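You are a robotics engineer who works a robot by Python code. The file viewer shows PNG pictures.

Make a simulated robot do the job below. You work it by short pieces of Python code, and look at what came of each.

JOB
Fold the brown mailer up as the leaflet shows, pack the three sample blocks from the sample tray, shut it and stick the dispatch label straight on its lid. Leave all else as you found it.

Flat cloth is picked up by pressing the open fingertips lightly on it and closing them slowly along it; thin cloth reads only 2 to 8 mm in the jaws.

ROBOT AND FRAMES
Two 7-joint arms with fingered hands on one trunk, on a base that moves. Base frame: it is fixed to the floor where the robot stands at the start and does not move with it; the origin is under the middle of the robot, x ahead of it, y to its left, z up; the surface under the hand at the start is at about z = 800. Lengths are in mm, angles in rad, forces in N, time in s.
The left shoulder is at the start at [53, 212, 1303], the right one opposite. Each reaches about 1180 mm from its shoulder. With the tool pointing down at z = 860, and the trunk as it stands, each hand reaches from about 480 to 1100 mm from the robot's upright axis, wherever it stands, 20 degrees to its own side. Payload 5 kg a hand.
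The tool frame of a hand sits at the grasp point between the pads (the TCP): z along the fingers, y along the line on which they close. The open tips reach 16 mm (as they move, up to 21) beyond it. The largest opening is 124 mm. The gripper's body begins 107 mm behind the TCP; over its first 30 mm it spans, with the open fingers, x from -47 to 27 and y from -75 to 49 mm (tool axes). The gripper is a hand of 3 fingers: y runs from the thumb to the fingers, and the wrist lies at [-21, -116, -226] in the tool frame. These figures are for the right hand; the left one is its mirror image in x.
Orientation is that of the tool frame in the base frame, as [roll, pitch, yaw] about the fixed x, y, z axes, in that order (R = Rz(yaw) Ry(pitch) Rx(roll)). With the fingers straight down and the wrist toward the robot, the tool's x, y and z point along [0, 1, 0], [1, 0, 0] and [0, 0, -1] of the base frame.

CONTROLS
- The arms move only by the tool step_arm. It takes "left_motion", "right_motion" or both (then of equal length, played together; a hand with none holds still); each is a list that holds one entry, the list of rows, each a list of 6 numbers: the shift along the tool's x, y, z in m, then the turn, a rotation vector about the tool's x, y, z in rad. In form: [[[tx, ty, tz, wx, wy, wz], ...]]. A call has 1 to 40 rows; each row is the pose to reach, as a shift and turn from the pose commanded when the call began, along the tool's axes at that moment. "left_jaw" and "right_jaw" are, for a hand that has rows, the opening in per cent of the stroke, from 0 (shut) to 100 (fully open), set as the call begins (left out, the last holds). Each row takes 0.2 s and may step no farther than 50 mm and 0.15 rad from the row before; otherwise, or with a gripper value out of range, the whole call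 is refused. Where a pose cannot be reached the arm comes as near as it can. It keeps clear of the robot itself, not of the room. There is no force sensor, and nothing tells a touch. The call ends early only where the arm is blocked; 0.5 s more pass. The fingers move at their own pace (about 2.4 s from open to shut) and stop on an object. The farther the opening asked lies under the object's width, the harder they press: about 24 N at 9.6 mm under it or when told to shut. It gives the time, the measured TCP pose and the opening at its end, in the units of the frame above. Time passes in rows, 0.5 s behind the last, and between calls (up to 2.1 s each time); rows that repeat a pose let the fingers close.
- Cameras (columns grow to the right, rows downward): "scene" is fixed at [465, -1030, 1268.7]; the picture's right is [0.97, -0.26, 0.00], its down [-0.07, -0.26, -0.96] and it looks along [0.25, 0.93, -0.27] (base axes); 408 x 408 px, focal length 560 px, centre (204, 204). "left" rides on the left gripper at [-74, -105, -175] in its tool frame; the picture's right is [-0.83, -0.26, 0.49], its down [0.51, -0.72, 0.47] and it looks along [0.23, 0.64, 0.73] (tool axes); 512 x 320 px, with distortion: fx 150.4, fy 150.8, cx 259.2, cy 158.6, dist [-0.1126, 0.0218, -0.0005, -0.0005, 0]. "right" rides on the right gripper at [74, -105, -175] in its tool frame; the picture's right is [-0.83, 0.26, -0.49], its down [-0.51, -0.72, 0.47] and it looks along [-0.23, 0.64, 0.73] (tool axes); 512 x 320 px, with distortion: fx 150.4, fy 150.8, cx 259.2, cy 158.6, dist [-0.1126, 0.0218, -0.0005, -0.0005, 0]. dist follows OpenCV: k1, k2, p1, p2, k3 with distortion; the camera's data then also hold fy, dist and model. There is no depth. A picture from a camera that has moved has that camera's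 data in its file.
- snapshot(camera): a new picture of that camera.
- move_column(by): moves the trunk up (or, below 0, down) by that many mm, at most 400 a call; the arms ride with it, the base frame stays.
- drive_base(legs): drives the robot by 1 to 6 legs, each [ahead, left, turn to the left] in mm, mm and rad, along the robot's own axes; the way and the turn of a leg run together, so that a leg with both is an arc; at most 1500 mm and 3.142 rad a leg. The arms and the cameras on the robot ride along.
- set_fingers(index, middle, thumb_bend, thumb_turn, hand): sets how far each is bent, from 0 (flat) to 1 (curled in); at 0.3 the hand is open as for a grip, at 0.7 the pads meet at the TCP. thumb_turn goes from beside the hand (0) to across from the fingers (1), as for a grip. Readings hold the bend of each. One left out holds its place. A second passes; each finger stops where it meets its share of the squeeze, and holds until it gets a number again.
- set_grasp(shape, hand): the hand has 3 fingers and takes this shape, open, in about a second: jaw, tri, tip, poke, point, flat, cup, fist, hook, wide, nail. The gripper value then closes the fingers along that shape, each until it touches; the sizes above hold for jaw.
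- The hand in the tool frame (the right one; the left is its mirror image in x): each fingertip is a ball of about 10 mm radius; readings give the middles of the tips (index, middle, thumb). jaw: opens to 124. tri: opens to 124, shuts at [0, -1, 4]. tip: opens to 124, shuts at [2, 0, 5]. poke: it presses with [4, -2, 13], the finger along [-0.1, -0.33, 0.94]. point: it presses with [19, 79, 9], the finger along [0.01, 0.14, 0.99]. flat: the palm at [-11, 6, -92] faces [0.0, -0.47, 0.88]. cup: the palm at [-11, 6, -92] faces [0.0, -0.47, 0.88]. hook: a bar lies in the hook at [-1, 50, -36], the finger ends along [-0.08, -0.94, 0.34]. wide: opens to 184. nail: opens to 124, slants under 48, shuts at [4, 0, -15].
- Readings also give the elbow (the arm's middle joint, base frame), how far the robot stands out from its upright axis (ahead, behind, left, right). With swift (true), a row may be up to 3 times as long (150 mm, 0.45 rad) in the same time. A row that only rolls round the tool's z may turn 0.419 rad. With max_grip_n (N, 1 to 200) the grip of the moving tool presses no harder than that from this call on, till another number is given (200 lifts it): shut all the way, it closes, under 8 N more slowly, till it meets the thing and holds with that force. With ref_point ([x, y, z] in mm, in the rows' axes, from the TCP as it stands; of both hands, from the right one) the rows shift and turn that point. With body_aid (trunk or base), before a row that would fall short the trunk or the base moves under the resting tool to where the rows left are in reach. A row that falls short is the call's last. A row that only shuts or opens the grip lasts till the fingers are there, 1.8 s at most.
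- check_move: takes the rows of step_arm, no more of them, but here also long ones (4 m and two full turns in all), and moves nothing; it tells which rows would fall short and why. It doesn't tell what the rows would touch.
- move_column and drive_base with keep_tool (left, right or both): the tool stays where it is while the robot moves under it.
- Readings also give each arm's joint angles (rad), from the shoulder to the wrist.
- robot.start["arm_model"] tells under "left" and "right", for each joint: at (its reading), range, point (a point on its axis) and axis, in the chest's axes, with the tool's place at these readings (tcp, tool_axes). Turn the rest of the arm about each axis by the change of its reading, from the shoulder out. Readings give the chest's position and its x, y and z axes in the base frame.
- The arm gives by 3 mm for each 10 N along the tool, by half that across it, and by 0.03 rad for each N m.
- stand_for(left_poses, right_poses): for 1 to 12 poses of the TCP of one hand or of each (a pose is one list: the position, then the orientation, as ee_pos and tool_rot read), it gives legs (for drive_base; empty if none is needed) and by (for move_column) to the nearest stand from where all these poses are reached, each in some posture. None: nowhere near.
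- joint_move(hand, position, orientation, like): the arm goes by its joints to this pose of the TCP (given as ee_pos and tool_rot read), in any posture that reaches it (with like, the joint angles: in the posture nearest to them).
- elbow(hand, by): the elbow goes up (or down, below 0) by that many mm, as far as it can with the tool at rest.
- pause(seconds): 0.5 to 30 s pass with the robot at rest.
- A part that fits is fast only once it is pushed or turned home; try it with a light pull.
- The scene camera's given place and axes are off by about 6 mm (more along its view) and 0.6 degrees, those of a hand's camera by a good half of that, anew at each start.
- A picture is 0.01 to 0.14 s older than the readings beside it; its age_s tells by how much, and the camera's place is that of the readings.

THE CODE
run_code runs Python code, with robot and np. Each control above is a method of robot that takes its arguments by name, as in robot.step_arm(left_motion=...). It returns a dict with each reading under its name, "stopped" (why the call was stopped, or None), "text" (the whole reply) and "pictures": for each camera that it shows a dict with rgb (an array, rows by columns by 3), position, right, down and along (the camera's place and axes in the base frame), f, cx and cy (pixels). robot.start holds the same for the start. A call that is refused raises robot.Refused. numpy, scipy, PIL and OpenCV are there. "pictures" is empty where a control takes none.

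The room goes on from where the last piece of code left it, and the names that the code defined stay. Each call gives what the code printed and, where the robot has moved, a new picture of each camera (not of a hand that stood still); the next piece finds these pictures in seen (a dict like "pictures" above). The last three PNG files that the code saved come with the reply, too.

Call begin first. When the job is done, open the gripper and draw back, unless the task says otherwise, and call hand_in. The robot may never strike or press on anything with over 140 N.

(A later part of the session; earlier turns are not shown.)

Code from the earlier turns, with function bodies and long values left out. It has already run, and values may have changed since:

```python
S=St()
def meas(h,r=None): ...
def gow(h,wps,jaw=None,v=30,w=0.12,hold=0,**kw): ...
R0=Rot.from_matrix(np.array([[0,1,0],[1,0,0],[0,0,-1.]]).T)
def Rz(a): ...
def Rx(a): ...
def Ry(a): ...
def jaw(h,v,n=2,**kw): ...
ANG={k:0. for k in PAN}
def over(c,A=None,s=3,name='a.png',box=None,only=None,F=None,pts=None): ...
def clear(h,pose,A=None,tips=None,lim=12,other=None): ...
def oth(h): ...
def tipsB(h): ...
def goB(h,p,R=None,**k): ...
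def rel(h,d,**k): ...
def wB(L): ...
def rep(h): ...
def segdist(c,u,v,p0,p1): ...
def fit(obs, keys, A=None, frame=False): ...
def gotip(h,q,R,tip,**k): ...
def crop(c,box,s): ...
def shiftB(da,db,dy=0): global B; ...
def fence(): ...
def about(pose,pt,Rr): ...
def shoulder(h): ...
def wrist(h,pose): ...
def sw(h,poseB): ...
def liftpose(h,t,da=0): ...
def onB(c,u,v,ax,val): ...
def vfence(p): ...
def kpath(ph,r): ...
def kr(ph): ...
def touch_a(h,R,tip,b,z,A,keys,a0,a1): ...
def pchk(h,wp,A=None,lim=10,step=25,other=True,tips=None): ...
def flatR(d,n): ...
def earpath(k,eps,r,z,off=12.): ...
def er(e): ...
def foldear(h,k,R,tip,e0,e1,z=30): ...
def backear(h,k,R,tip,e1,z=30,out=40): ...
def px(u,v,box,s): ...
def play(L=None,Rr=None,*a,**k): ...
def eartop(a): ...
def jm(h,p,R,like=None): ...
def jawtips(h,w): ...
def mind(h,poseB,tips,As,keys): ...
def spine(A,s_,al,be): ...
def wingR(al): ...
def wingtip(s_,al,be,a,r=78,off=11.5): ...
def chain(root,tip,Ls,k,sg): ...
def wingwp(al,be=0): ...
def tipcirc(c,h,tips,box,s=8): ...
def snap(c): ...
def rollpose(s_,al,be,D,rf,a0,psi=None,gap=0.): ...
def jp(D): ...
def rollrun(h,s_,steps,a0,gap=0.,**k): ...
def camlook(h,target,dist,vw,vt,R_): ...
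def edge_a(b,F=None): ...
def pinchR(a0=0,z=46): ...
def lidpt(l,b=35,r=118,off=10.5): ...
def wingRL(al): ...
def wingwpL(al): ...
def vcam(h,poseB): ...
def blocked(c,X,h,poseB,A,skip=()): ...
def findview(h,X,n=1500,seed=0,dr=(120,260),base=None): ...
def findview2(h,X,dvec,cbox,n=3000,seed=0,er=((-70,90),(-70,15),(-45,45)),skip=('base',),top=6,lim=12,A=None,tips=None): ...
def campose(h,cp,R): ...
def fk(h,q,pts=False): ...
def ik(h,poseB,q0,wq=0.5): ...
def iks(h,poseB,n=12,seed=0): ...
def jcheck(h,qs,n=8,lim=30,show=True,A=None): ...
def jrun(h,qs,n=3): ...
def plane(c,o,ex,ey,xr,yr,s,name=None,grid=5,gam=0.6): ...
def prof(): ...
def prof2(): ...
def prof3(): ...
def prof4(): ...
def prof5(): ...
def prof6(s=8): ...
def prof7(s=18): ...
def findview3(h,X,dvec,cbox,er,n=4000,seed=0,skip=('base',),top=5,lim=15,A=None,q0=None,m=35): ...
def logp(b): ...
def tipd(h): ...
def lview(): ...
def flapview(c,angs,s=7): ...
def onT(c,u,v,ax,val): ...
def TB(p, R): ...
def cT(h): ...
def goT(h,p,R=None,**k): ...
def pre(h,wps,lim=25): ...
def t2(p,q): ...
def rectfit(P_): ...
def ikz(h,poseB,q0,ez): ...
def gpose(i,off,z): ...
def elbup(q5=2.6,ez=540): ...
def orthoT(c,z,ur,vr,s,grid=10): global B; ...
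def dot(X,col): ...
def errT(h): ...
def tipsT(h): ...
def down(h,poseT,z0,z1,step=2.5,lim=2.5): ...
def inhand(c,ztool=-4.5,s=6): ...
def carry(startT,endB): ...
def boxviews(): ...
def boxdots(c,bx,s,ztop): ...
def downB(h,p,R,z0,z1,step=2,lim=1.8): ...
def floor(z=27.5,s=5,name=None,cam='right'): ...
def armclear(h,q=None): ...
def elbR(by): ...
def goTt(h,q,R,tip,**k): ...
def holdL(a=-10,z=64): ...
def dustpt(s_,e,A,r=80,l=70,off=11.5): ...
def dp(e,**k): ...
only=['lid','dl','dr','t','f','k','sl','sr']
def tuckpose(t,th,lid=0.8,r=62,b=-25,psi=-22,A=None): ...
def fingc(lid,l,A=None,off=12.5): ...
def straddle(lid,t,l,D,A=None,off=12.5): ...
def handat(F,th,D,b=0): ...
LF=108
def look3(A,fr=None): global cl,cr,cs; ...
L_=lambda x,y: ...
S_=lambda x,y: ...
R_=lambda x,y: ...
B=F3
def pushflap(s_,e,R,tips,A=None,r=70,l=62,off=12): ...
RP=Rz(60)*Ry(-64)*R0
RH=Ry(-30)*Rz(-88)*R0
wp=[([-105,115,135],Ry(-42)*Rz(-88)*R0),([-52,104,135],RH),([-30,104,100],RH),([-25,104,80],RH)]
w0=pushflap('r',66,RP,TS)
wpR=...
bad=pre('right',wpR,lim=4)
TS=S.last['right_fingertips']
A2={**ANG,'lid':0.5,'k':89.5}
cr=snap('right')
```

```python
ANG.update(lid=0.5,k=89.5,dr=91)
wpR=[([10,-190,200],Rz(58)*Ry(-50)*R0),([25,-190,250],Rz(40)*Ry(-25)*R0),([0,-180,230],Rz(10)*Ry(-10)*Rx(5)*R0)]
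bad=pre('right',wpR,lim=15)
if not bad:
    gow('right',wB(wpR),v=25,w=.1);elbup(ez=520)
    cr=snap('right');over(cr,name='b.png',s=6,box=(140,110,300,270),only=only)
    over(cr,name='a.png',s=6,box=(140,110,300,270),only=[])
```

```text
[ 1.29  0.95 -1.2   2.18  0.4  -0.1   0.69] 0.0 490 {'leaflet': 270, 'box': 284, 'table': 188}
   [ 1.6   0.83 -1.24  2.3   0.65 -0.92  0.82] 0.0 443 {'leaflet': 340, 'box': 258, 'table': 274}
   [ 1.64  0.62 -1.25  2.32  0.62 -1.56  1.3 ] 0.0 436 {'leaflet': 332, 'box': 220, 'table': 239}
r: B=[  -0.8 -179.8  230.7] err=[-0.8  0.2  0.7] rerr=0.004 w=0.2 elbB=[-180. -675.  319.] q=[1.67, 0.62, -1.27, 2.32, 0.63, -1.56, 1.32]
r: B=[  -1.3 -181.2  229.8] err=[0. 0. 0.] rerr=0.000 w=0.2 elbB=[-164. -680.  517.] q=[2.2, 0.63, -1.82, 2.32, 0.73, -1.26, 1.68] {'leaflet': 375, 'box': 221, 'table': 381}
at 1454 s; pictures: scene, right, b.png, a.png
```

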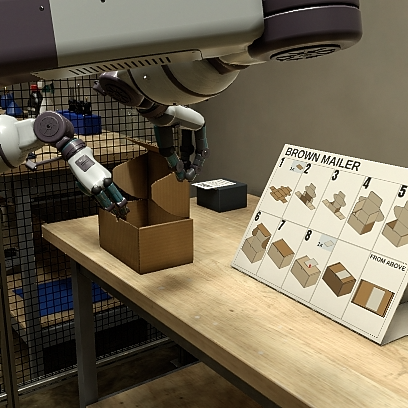

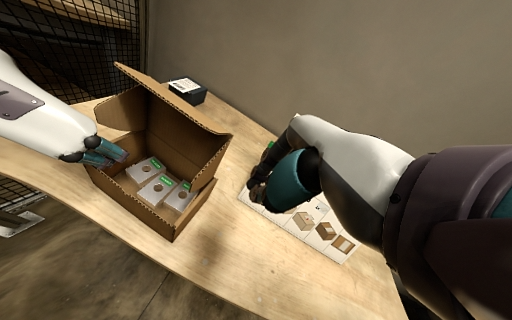

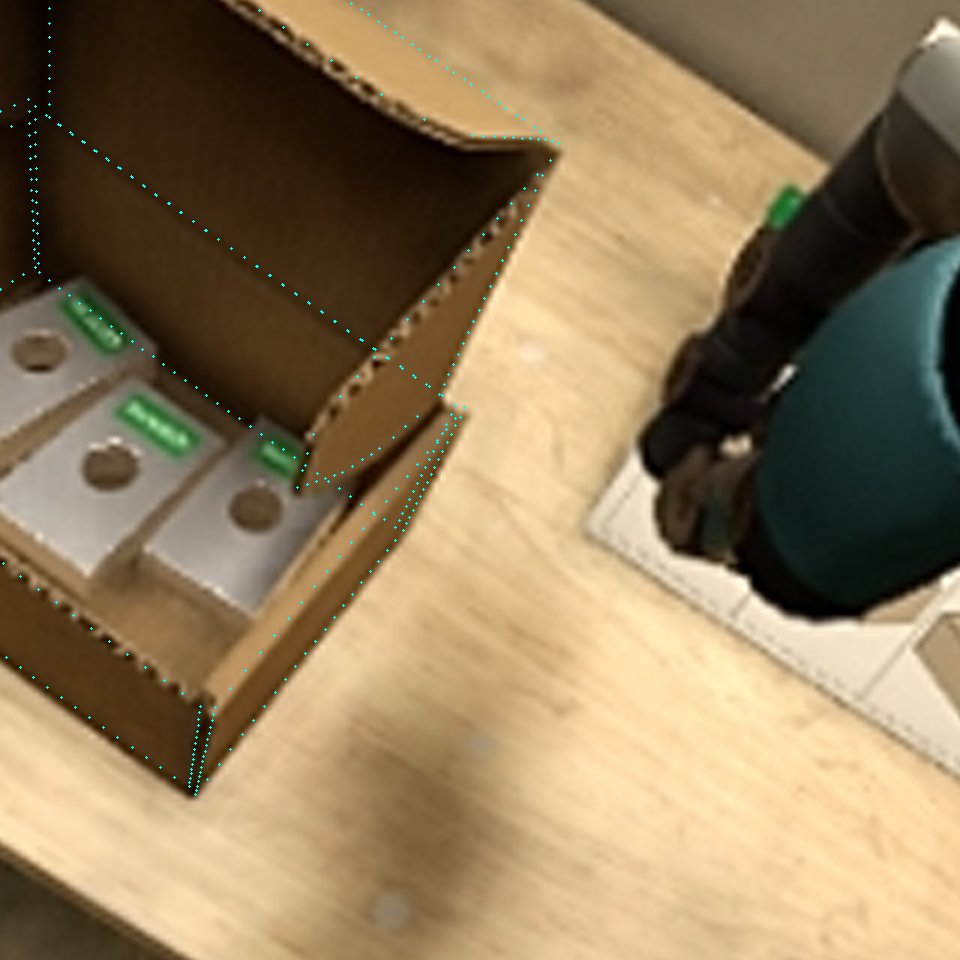

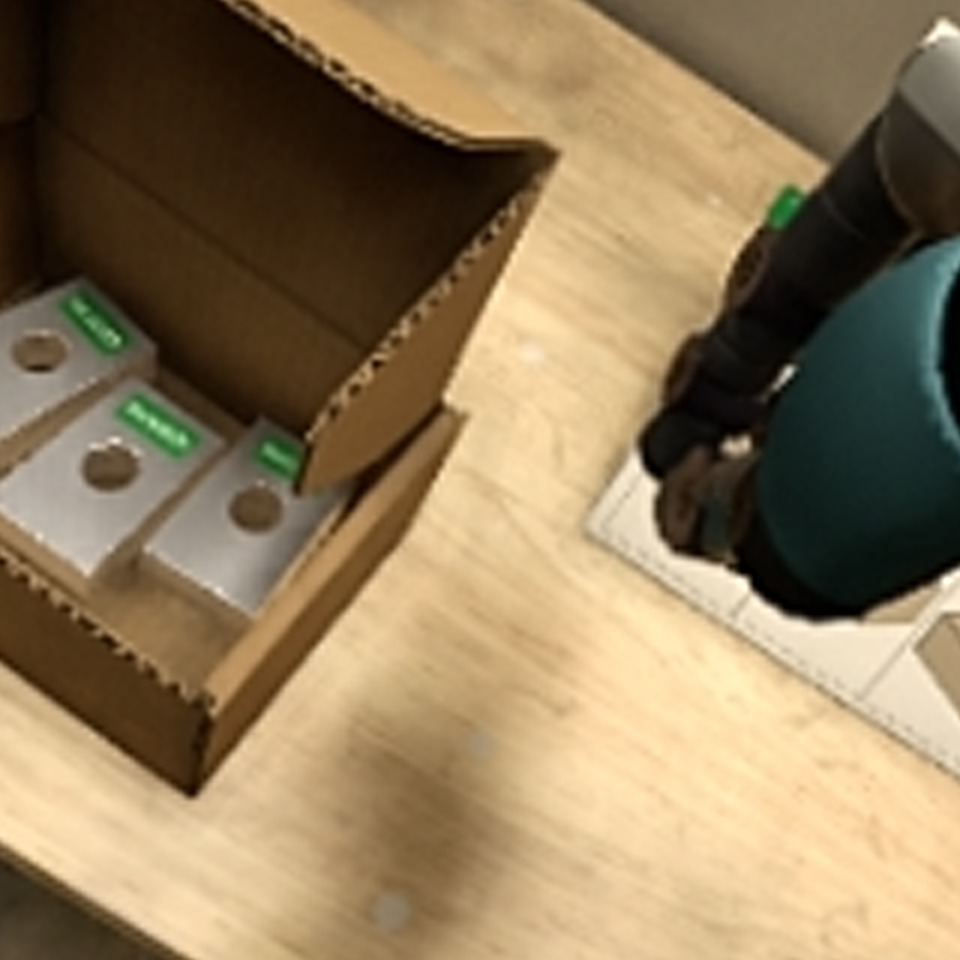

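```python
ANG.update(dr=91.5)
jaw('right',jp(50),6,max_grip_n=20)
RF=Rx(6)*R0
wpR=[([-70,-150,200],Rz(10)*Rx(5)*R0),([-85,-60,170],RF),([-68,-25,140],RF),([-66,-25,72],RF)]
bad=pre('right',wpR,lim=8)
if not bad:
    gow('right',wB(wpR[:3]),v=22,w=.1);goB('right',*wpR[3],v=12)
    goB('right',*wpR[3],jaw=0,hold=8,max_grip_n=20);jaw('right',0,3)
    print(tipsB('right').round(1).tolist())
    for a in(-69,-72,-74):
        goB('right',[a,-25,71],RF,v=1.5);print('    ',rep('left')[:60])
    cs=snap('scene');over(cs,{**ANG,'f':84},name='a.png',s=6,box=(85,130,215,280),only=only)
    cr=snap('right');over(cr,{**ANG,'f':84},name='b.png',s=5,box=(150,60,350,240),only=only)
```

```text
[ 2.17  0.53 -1.81  2.35  0.88 -1.33  1.75] 0.0 420 {'leaflet': 383, 'box': 216, 'table': 376}
   [ 2.1   0.26 -1.8   2.25  0.86 -1.53  2.03] 0.0 463 {'leaflet': 325, 'box': 177, 'table': 346}
   [ 2.05  0.19 -1.82  2.15  0.82 -1.51  2.03] 0.0 503 {'leaflet': 307, 'box': 135, 'table': 316}
   [ 1.97  0.17 -1.91  2.1   0.7  -1.46  2.06] 0.0 521 {'leaflet': 287, 'box': 105, 'table': 254}
  near ([-77.0, -105.0, 185.0], {'dr': (-1, 'index')})
  near ([-81.0, -83.0, 178.0], {'dr': (-3, 'middle')})
  near ([-85.0, -60.0, 170.0], {'dr': (6, 'middle')})
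at 1457 s; pictures: scene, right
```

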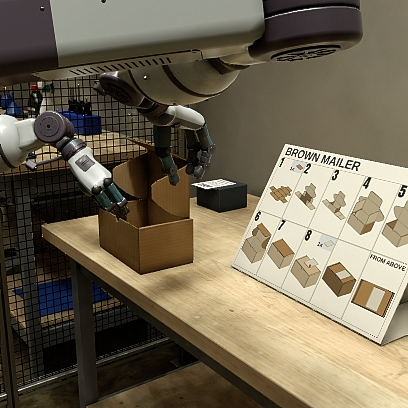

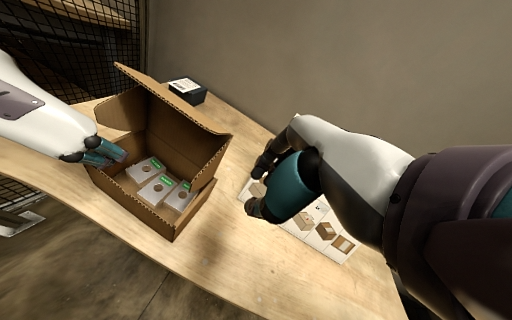

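```python
wpR=[([-60,-175,185],Rz(10)*R0),([-105,-140,160],Rz(10)*R0),([-108,-50,145],Rz(5)*R0),([-95,-22,140],R0),([-68,-22,135],R0),([-66,-22,72],R0)]
bad=pre('right',wpR,lim=8)
if not bad:
    gow('right',wB(wpR[:5]),v=22,w=.1);goB('right',*wpR[5],v=12)
    goB('right',*wpR[5],jaw=0,hold=8,max_grip_n=20);jaw('right',0,3)
    print(tipsB('right').round(1).tolist())
    for a in(-69,-72,-74):
        goB('right',[a,-22,71],R0,v=1.5);print('    ',rep('left')[:60])
    cs=snap('scene');over(cs,{**ANG,'f':84},name='a.png',s=6,box=(85,130,215,280),only=only)
    cr=snap('right');over(cr,{**ANG,'f':84},name='b.png',s=5,box=(150,60,350,240),only=only)
```

```text
[ 2.18  0.54 -1.85  2.34  0.87 -1.37  1.7 ] 0.0 425 {'leaflet': 378, 'box': 208, 'table': 367}
   [ 2.13  0.43 -1.87  2.39  0.81 -1.46  1.83] 0.0 407 {'leaflet': 353, 'box': 213, 'table': 347}
   [ 2.08  0.19 -1.83  2.24  0.85 -1.58  1.97] 0.0 467 {'leaflet': 312, 'box': 164, 'table': 329}
   [ 2.06  0.11 -1.81  2.15  0.88 -1.63  2.03] 0.0 501 {'leaflet': 304, 'box': 140, 'table': 322}
   [ 2.05  0.13 -1.82  2.1   0.87 -1.58  1.98] 0.0 521 {'leaflet': 304, 'box': 123, 'table': 315}
   [ 1.98  0.11 -1.91  2.06  0.77 -1.54  2.01] 0.0 538 {'leaflet': 286, 'box': 94, 'table': 257}
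r: B=[-66.3 -21.7 134.3] err=[ 1.7  0.3 -0.7] rerr=0.005 w=27.4 elbB=[ -75. -460.  466.] q=[2.06, 0.13, -1.82, 2.1, 0.88, -1.58, 1.97]
r: B=[-64.3 -21.   72.8] err=[1.7 1.  0.8] rerr=0.003 w=27.4 elbB=[ -77. -451.  428.] q=[1.99, 0.12, -1.91, 2.05, 0.78, -1.53, 2.0]
r: B=[-66.9 -21.   70.9] err=[-0.9  1.  -1.1] rerr=0.004 w=0.1 elbB=[ -76. -453.  428.] q=[1.99, 0.12, -1.91, 2.06, 0.78, -1.54, 2.01]
[[-59.8, -12.0, 67.2], [-58.7, -35.8, 67.0], [-77.3, -21.2, 68.3]]
r: B=[-66.6 -22.5  71.6] err=[ 2.4 -0.5  0.6] rerr=0.002 w=0.1 elbB=[ -76. -453.  428.] q=[1.99, 0.11, -1.91, 2.06, 0.77, -1.54, 2.01]
     l: B=[-24.9 103.8  78. ] err=[ 0.1 -0.2  3. ] rerr=0.003 w=5
r: B=[-70.1 -21.3  71.5] err=[1.9 0.7 0.5] rerr=0.003 w=0.1 elbB=[ -73. -448.  426.] q=[1.99, 0.11, -1.91, 2.07, 0.77, -1.54, 2.02]
     l: B=[-24.9 103.8  78. ] err=[ 0.1 -0.2  3. ] rerr=0.003 w=5
r: B=[-71.3 -20.5  71.6] err=[2.7 1.5 0.6] rerr=0.003 w=0.1 elbB=[ -76. -451.  426.] q=[1.98, 0.11, -1.91, 2.07, 0.77, -1.55, 2.02]
     l: B=[-24.9 103.8  78. ] err=[ 0.1 -0.2  3. ] rerr=0.003 w=5
at 1468 s; pictures: scene, right, a.png, b.png
```

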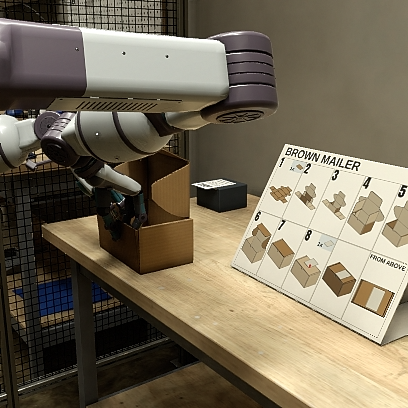

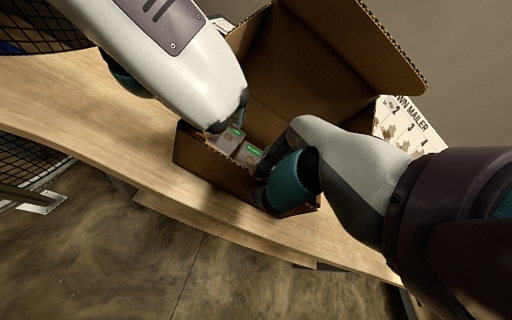

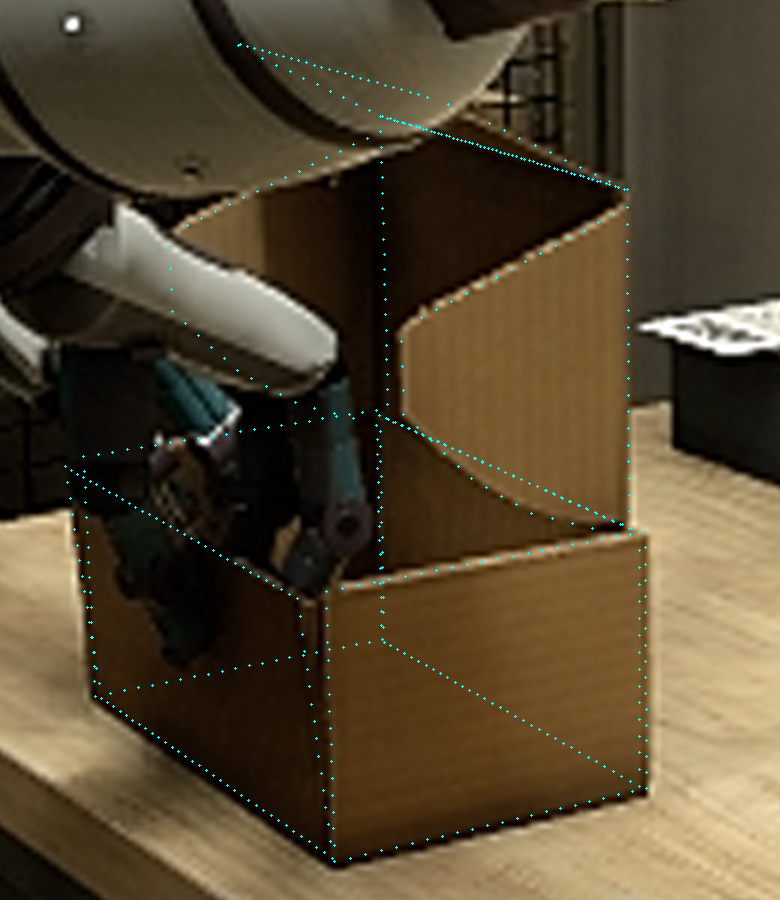

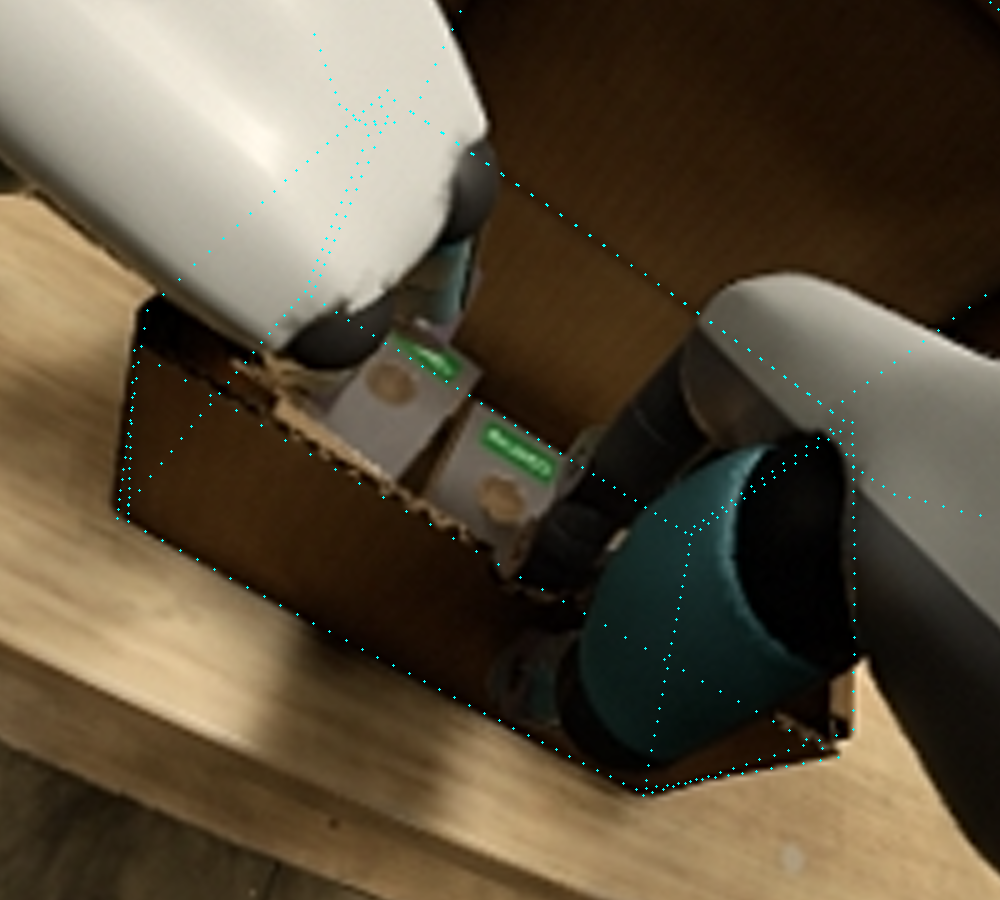

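```python
ANG.update(f=84.5)
goB('right',[-73,-22,66.5],R0,v=2)
goB('left',[-25,104,79],RH,v=2);jaw('left',jp(52),7)
gow('left',wB([([-30,104,100],RH),([-52,104,135],RH)]),v=12)
RPl=Rz(-60)*Ry(-64)*R0
TSl=[[-8.6,5.2,5.6],[16,2,3.4],[0.5,-6.4,2.5]]
w0=pushflap('l',68,RPl,TSl)
wp=[([-100,115,140],Ry(-45)*Rz(-88)*R0),([-80,175,150],Rz(-70)*Ry(-52)*R0),([-20,185,160],RPl)]
bad=pre('left',wp,lim=6)
```

```text
r: B=[-71.9 -21.3  71.3] err=[1.1 0.7 4.8] rerr=0.004 w=0.1 elbB=[ -74. -452.  424.] q=[1.98, 0.11, -1.91, 2.07, 0.76, -1.55, 2.02]
l: B=[-24.9 103.7  78.4] err=[ 0.1 -0.3 -0.6] rerr=0.001 w=5.3 elbB=[-505.  426.  196.] q=[0.27, 1.0, 0.09, 2.21, 1.38, -1.05, -1.2]
l: B=[-52.1 102.9 135.4] err=[-0.1 -1.1  0.4] rerr=0.003 w=30.4 elbB=[-515.  442.  222.] q=[0.21, 1.05, 0.23, 2.31, 1.43, -1.09, -1.12]
   [-0.09  0.81  0.5   2.46  1.36 -1.01 -1.39] 0.6 374 {'leaflet': 578, 'box': 235, 'table': 276}
   [ 0.19  0.65  0.52  1.87  2.22 -1.38 -1.26] 0.0 603 {'leaflet': 631, 'box': 278, 'table': 137}
   [ 0.29  0.53  0.53  1.79  2.25 -1.27 -1.31] 0.0 633 {'leaflet': 604, 'box': 251, 'table': 91}
  near ([-100.0, 115.0, 140.0], {'other': (3, 'palm')})
at 1473 s; pictures: scene, left
```

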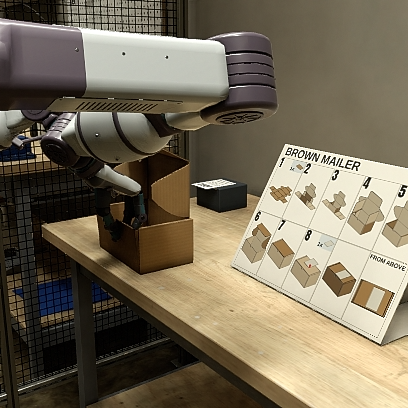

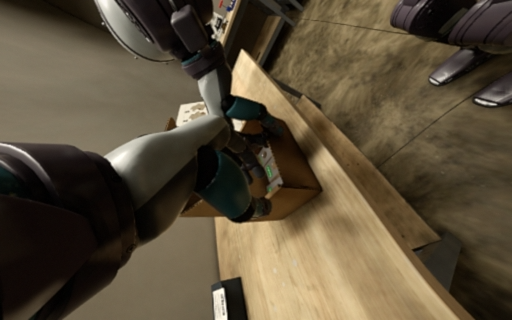

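```python
wp=[([-64,110,133],RH),([-64,185,140],RH),([-40,195,160],Rz(-68)*Ry(-40)*R0),([-15,185,160],RPl)]
bad=pre('left',wp,lim=6)
if not bad:
    gow('left',wB(wp),v=18,w=.1);print(fence(),armclear('left'))
    jaw('left',jp(22),5,max_grip_n=15);TSl=S.last['left_fingertips'];print(TSl)
    A2={**ANG}
    q=np.array(S.last['left_joint angles'])
    for e_ in (70,100,120,133):
        w_=pushflap('l',e_,RPl,TSl);q,e=ik('left',w_,q)
        print(e_,w_[0].round(),q.round(2),round(e,1),sw('left',w_),armclear('left',q),clear('left',B.pose(*w_),{**ANG,'dl':e_},lim=30,other=oth('left')))
```

```text
[ 0.15  1.03  0.28  2.33  1.44 -1.1  -1.14] 0.0 431 {'leaflet': 529, 'box': 176, 'table': 258}
   [ 0.06  0.98  0.49  2.23  1.58 -1.21 -1.33] 0.0 469 {'leaflet': 586, 'box': 231, 'table': 263}
   [ 0.24  0.81  0.46  1.86  2.1  -1.32 -1.16] 0.0 607 {'leaflet': 632, 'box': 286, 'table': 172}
   [ 0.3   0.54  0.52  1.78  2.25 -1.27 -1.32] 0.0 636 {'leaflet': 602, 'box': 249, 'table': 88}
l: B=[-15.5 185.4 160.4] err=[-0.5  0.4  0.4] rerr=0.008 w=30.4 elbB=[-542.  300.   62.] q=[0.27, 0.58, 0.49, 1.78, 2.31, -1.23, -1.36]
359 {'leaflet': 607, 'box': 255, 'table': 92}
[[-8.0, 6.1, 5.3], [14.8, 2.7, 2.7], [1.4, -6.0, 2.2]]
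70 [  3. 144. 162.] [ 0.3   0.57  0.42  1.82  2.26 -1.15 -1.34] 0.0 622 {'leaflet': 568, 'box': 217, 'table': 80} {'dl': (1, 'index')}
100 [-11. 104. 162.] [ 0.27  0.53  0.39  1.91  2.22 -1.09 -1.32] 0.0 591 {'leaflet': 538, 'box': 191, 'table': 88} {'dl': (1, 'index')}
120 [ -6.  76. 162.] [ 0.28  0.52  0.35  1.94  2.19 -1.05 -1.31] 0.0 580 {'leaflet': 512, 'box': 163, 'table': 84} {'dl': (1, 'index')}
133 [  1.  61. 162.] [ 0.3   0.51  0.31  1.95  2.17 -1.02 -1.3 ] 0.0 578 {'leaflet': 495, 'box': 147, 'table': 79} {'dl': (1, 'middle'), 't': (27, 'middle')}
at 1480 s; pictures: scene, left
```

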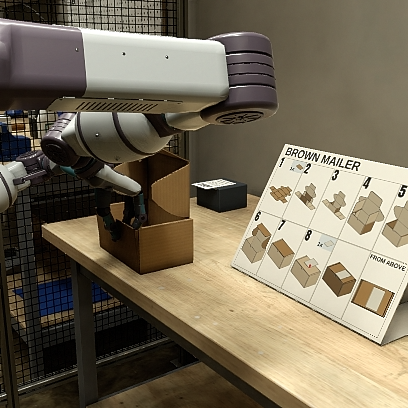

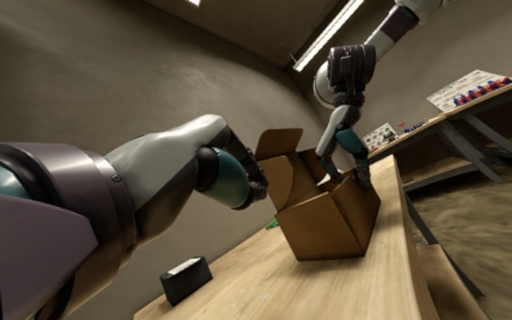

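```python
goB('left',*pushflap('l',72,RPl,TSl),v=15)
gow('left',wB([pushflap('l',e,RPl,TSl) for e in (85,97,110,120,127,133)]),v=6)
cr=snap('right');over(cr,{**ANG,'dl':133},name='a.png',s=4,box=(150,0,380,200),only=only)
gow('left',wB([pushflap('l',e,RPl,TSl) for e in (120,105,90,70)]),v=8)
cr=snap('right');over(cr,{**ANG,'dl':91},name='b.png',s=6,box=(170,0,300,150),only=only)
print(rep('right'))
```

```text
l: B=[  0.9 141.4 162.9] err=[-0.5  0.   0.6] rerr=0.002 w=0.2 elbB=[-532.  289.   58.] q=[0.3, 0.56, 0.42, 1.83, 2.26, -1.16, -1.33]
l: B=[  0.8  61.4 162.9] err=[-0.5  0.8  0.6] rerr=0.003 w=0.2 elbB=[-537.  268.   45.] q=[0.3, 0.51, 0.32, 1.95, 2.17, -1.02, -1.31]
l: B=[  2.9 144.1 162.1] err=[-0.   0.5 -0.2] rerr=0.004 w=0.2 elbB=[-529.  293.   58.] q=[0.3, 0.56, 0.42, 1.82, 2.26, -1.16, -1.34]
r: B=[-72.3 -22.2  70.5] err=[ 0.7 -0.2  4. ] rerr=0.004 w=0.1 elbB=[ -73. -450.  426.] q=[1.98, 0.11, -1.91, 2.07, 0.76, -1.55, 2.02]
at 1488 s; pictures: scene, left, a.png, b.png
```

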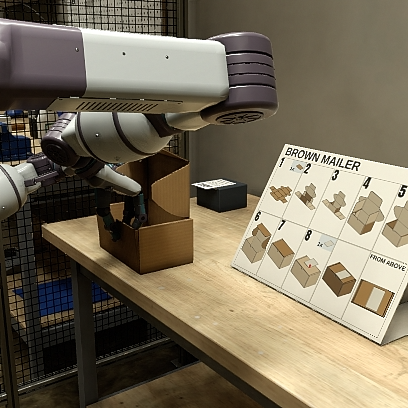

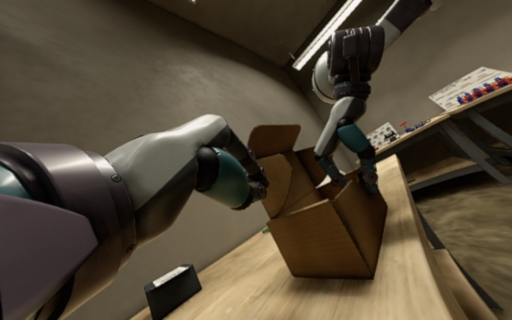

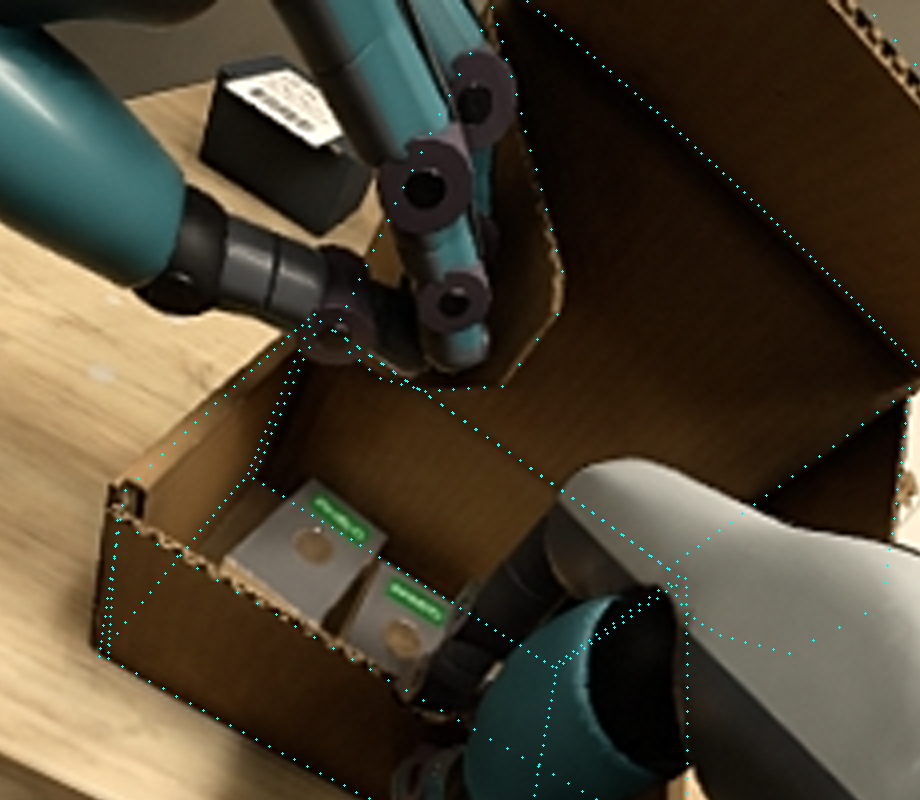

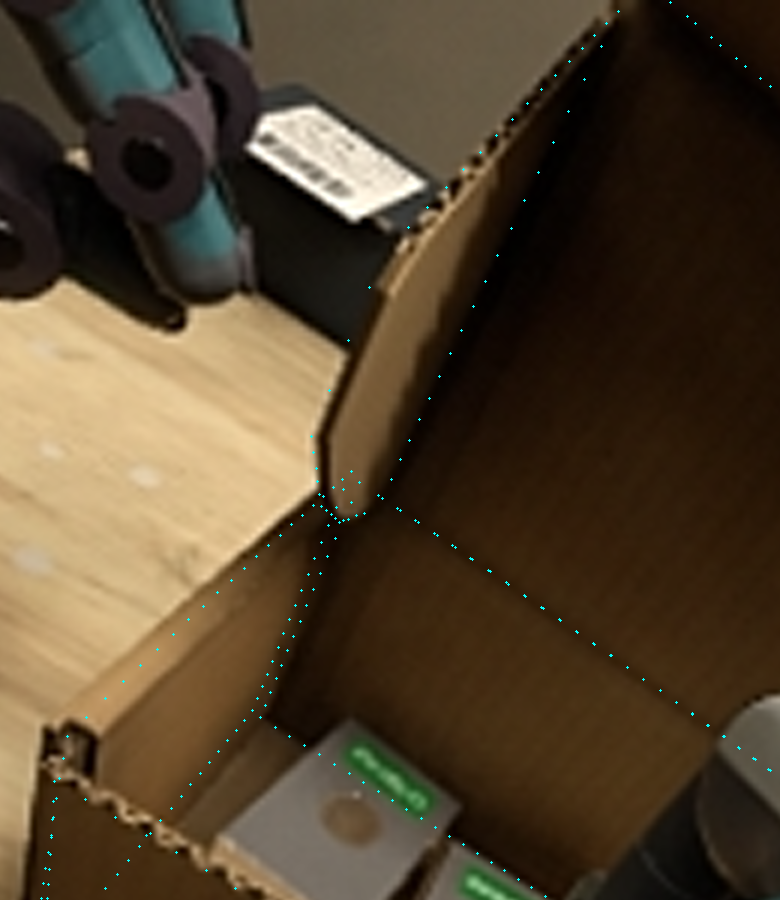

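```python
ANG.update(dl=91.7)
RV2=Rz(-66)*Ry(-22)*Rx(10)*R0
wp=[([10,195,170],RPl),([70,215,195],Rz(-62)*Ry(-40)*R0),([130,185,195],RV2)]
bad=pre('left',wp,lim=15)
gow('left',wB(wp),v=25,w=.1);print(fence())
goB('right',[-72,-22,71],R0,v=2);jaw('right',jp(50),6)
w1=handat(fingc(-5,108),-3,130)
wpR=[([-72,-22,140],R0),([-95,-15,230],R0),([-75,-5,330],w1[1]),([w1[0][0],0,335],w1[1])]
bad=pre('right',wpR,lim=8)
if not bad:
    gow('right',wB(wpR[:1]),v=12);gow('right',wB(wpR[1:]),v=25)
    jaw('right',jp(130),8,max_grip_n=25);elbup(ez=580)
    look3(ANG)
```

```text
[ 0.33  0.61  0.46  1.73  2.31 -1.23 -1.34] 0.0 653 {'leaflet': 605, 'box': 253, 'table': 87}
   [ 0.51  0.91  0.25  1.68  2.09 -1.2  -1.11] 0.0 667 {'leaflet': 617, 'box': 286, 'table': 180}
   [ 0.77  0.97 -0.02  1.72  1.74 -1.18 -0.97] 0.0 655 {'leaflet': 540, 'box': 226, 'table': 213}
l: B=[131.  185.5 196.1] err=[1.  0.5 1.1] rerr=0.005 w=0.2 elbB=[-383.  426.  232.] q=[0.77, 1.04, -0.07, 1.72, 1.8, -1.12, -0.98]
237
r: B=[-72.2 -22.2  70.9] err=[-0.2 -0.2 -0.1] rerr=0.004 w=0.0 elbB=[ -77. -452.  424.] q=[1.98, 0.11, -1.91, 2.07, 0.77, -1.55, 2.01]
   [ 2.06  0.13 -1.81  2.12  0.88 -1.6   1.98] 0.0 515 {'leaflet': 304, 'box': 128, 'table': 320}
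   [ 2.16  0.12 -1.67  2.17  1.04 -1.68  1.97] 0.0 496 {'leaflet': 335, 'box': 194, 'table': 403}
   [ 2.21  0.2  -1.49  2.12  1.18 -1.62  1.89] 0.0 513 {'leaflet': 361, 'box': 258, 'table': 457}
   [ 2.19  0.21 -1.51  1.9   1.16 -1.52  1.69] 0.0 593 {'leaflet': 356, 'box': 234, 'table': 449}
r: B=[-72.7 -20.8 138.9] err=[-0.7  1.2 -1.1] rerr=0.004 w=28.2 elbB=[ -72. -460.  464.] q=[2.06, 0.13, -1.81, 2.11, 0.88, -1.59, 1.98]
r: B=[2.650e+01 1.000e-01 3.351e+02] err=[1.4 0.1 0.1] rerr=0.007 w=28.2 elbB=[ -90. -492.  543.] q=[2.2, 0.21, -1.52, 1.89, 1.17, -1.52, 1.68]
r: B=[ 26.5   0.6 334.1] err=[0. 0. 0.] rerr=0.000 w=113.2 elbB=[ -94. -493.  565.] q=[2.23, 0.21, -1.57, 1.9, 1.19, -1.47, 1.7] {'leaflet': 374, 'box': 239, 'table': 472}
at 1505 s; pictures: scene, right, left, c.png, a.png, b.png
```

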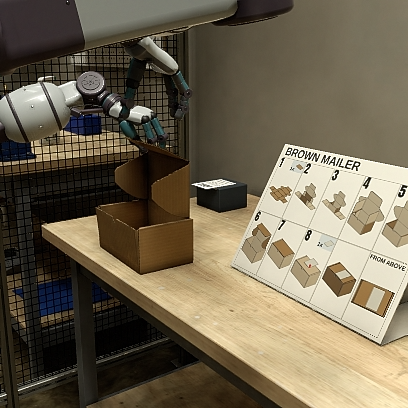

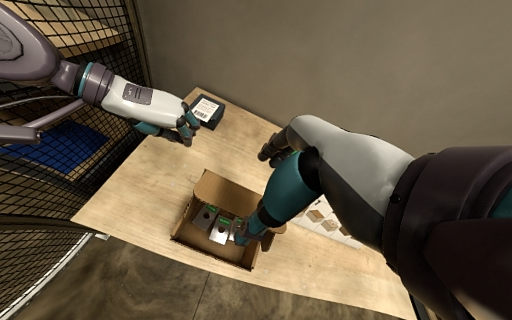

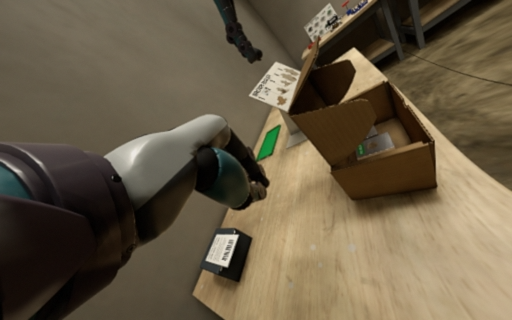

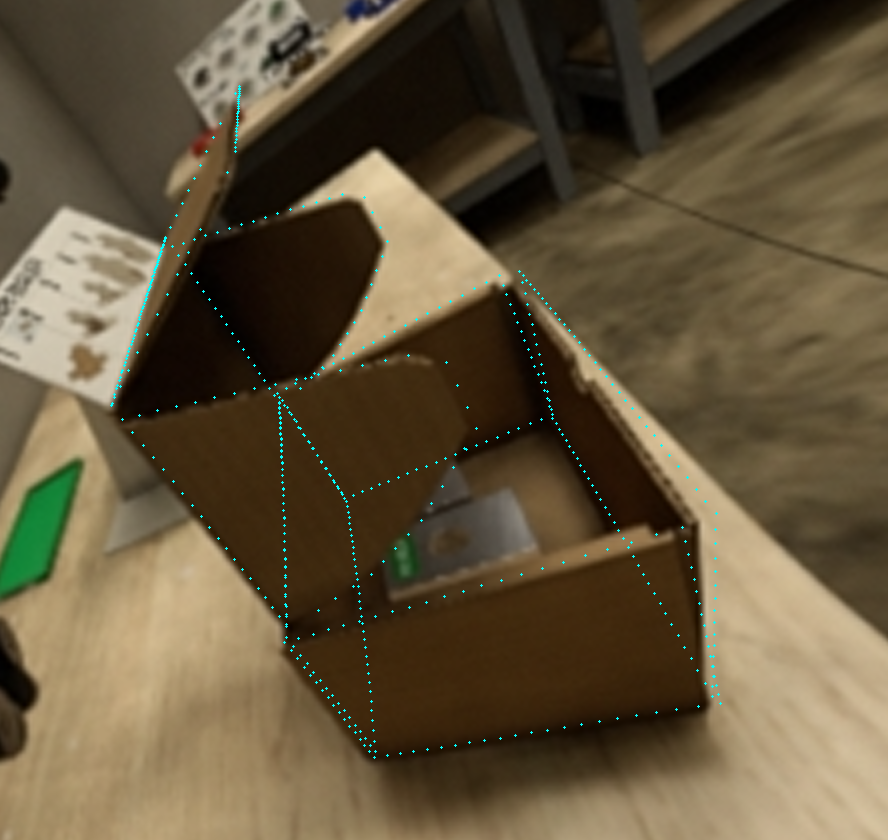

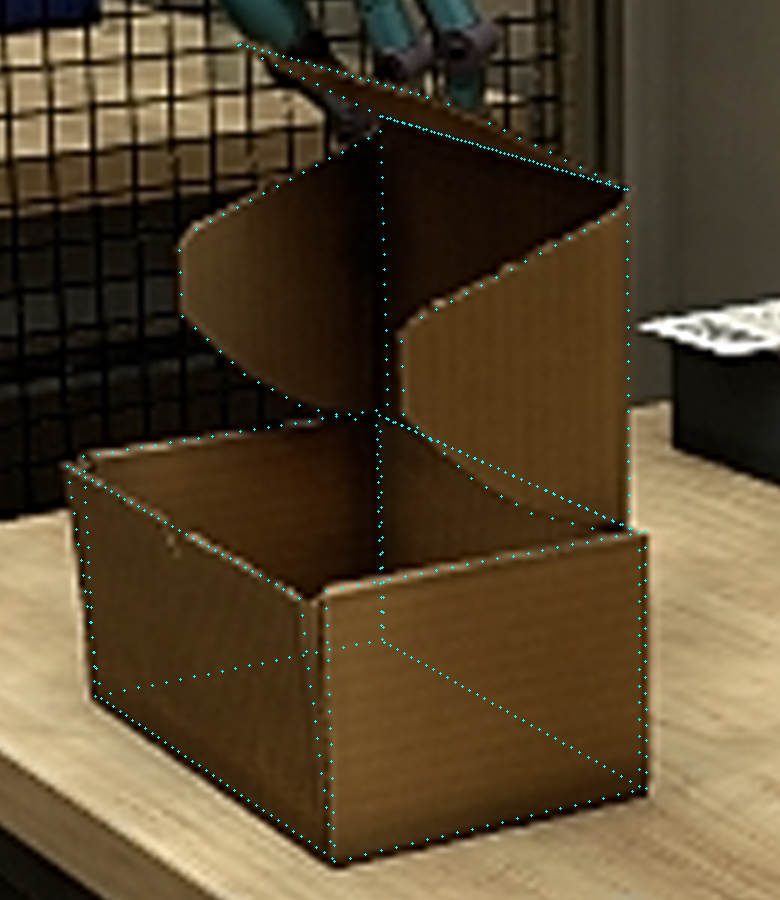

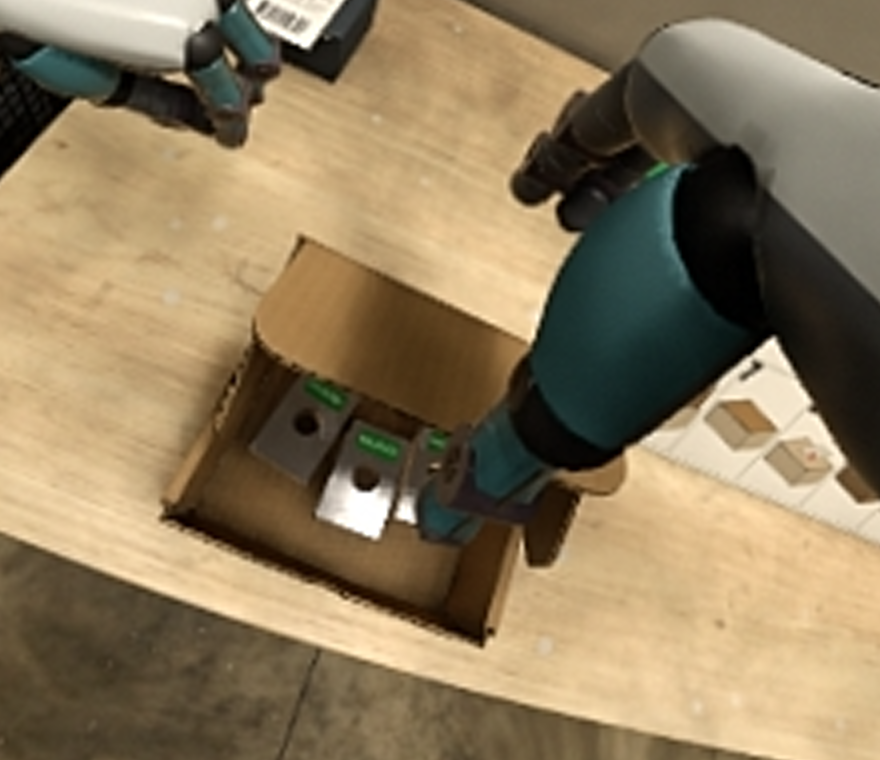

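```python
ANG.update(f=85.5)
goB('right',*w1,v=15)
gow('right',wB([handat(fingc(lid,LF),-5,131) for lid in (1,8,15,22)]),v=4)
print(S.last['right_fingertips'])
look3({**ANG,'lid':22})
```

```text
r: B=[ 25.3   0.9 218.4] err=[0.2 0.9 0.7] rerr=0.002 w=113.2 elbB=[ -82. -491.  494.] q=[2.11, 0.2, -1.69, 1.92, 1.01, -1.4, 1.79]
r: B=[-26.1  -0.6 218.7] err=[-0.3 -0.6 -0.1] rerr=0.008 w=113.1 elbB=[ -81. -492.  503.] q=[2.12, 0.2, -1.68, 2.02, 1.04, -1.45, 1.87]
[[8.9, 64.7, 4.4], [-16.5, 65.0, 5.5], [-1.4, -65.9, 4.0]]
at 1510 s; pictures: scene, right, c.png, a.png, b.png
```

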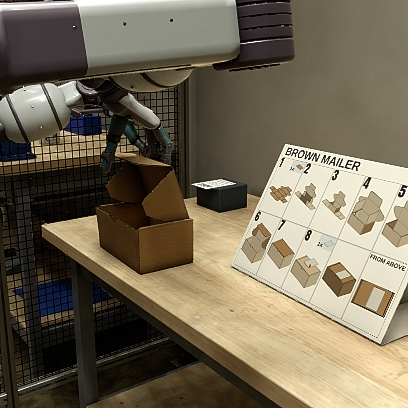

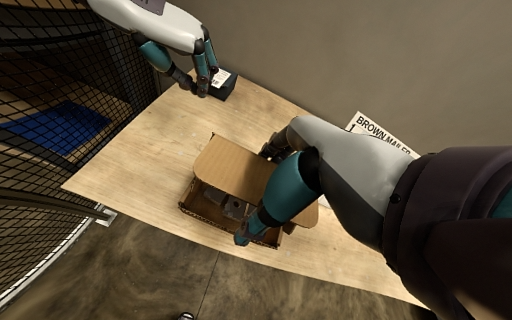

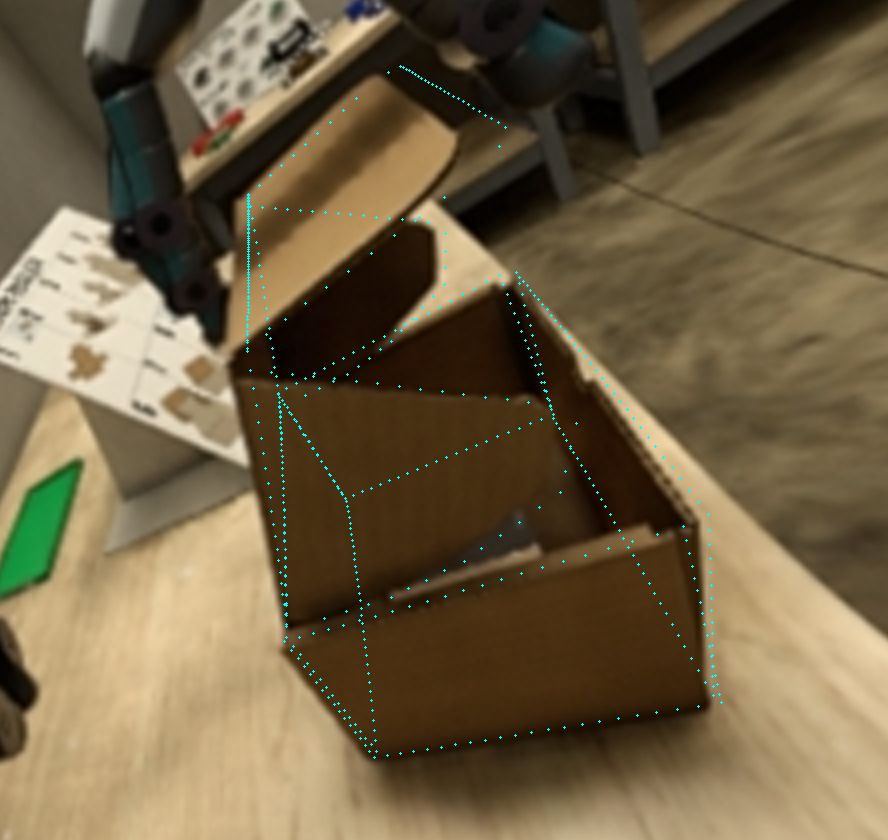

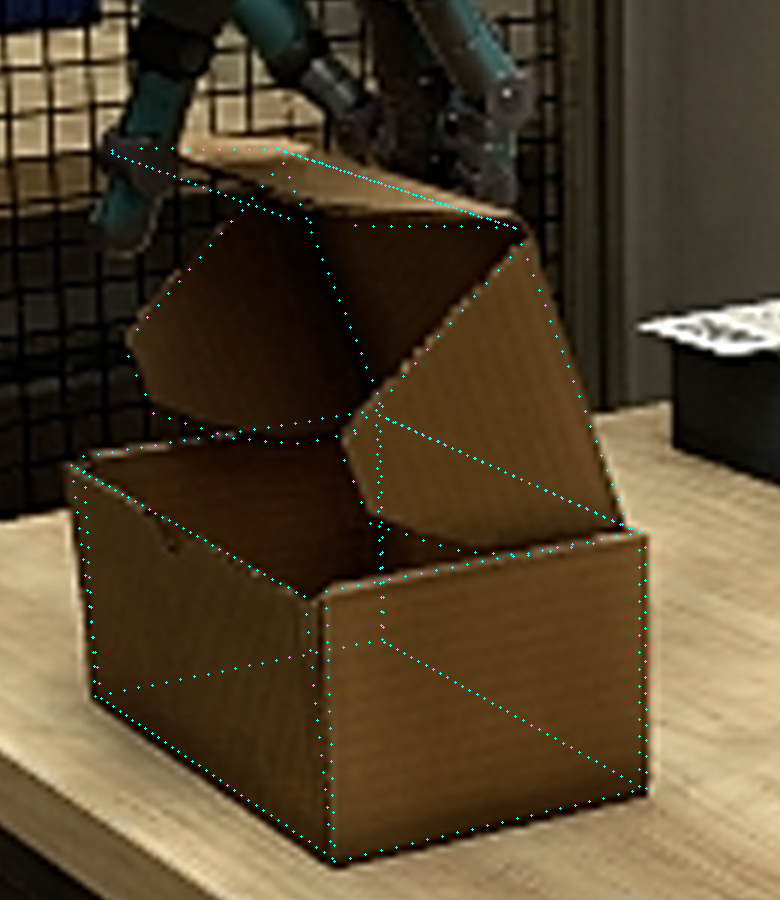

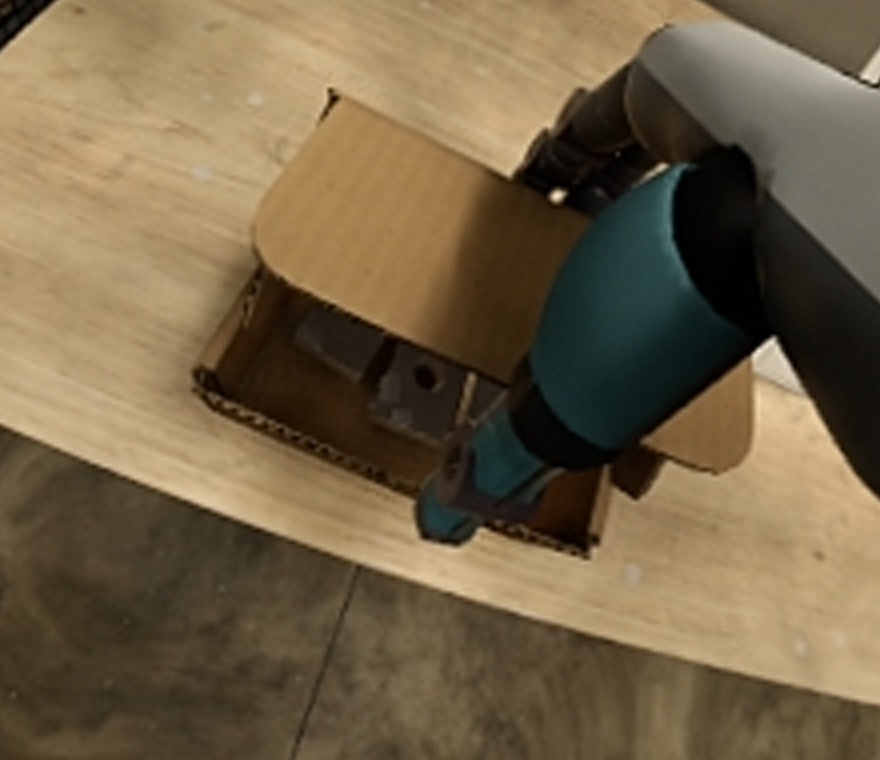

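```python
gow('right',wB([handat(fingc(lid,l),-6,131) for lid,l in ((28,107),(34,106))]),v=4)
cs=snap('scene');over(cs,{**ANG,'lid':33},name='d.png',s=6,box=(85,130,215,280),only=only)
e_=B.R.inv().apply(meas('right')[0]-S.cmd['right'][0])
if np.linalg.norm(e_)<2.6:
    gow('right',wB([handat(fingc(lid,l),-8,131) for lid,l in ((40,105),(46,104))]),v=4)
print(S.last['right_fingertips'],tipsB('right').round(1).tolist())
look3({**ANG,'lid':45})
```

```text
r: B=[-46.   -0.6 211.4] err=[-0.3 -0.6  1.3] rerr=0.006 w=112.5 elbB=[ -79. -487.  497.] q=[2.11, 0.2, -1.68, 2.05, 1.04, -1.47, 1.9]
r: B=[-6.150e+01  2.000e-01  2.008e+02] err=[1.1 0.2 1.9] rerr=0.009 w=113.0 elbB=[ -77. -488.  486.] q=[2.09, 0.19, -1.68, 2.07, 1.06, -1.47, 1.91]
[[8.9, 63.5, 4.8], [-15.2, 63.7, 5.2], [-1.4, -65.9, 4.0]] [[0.9, 9.9, 188.9], [0.7, -13.9, 185.2], [-127.4, -1.0, 205.4]]
at 1513 s; pictures: scene, right, c.png, a.png, b.png
```

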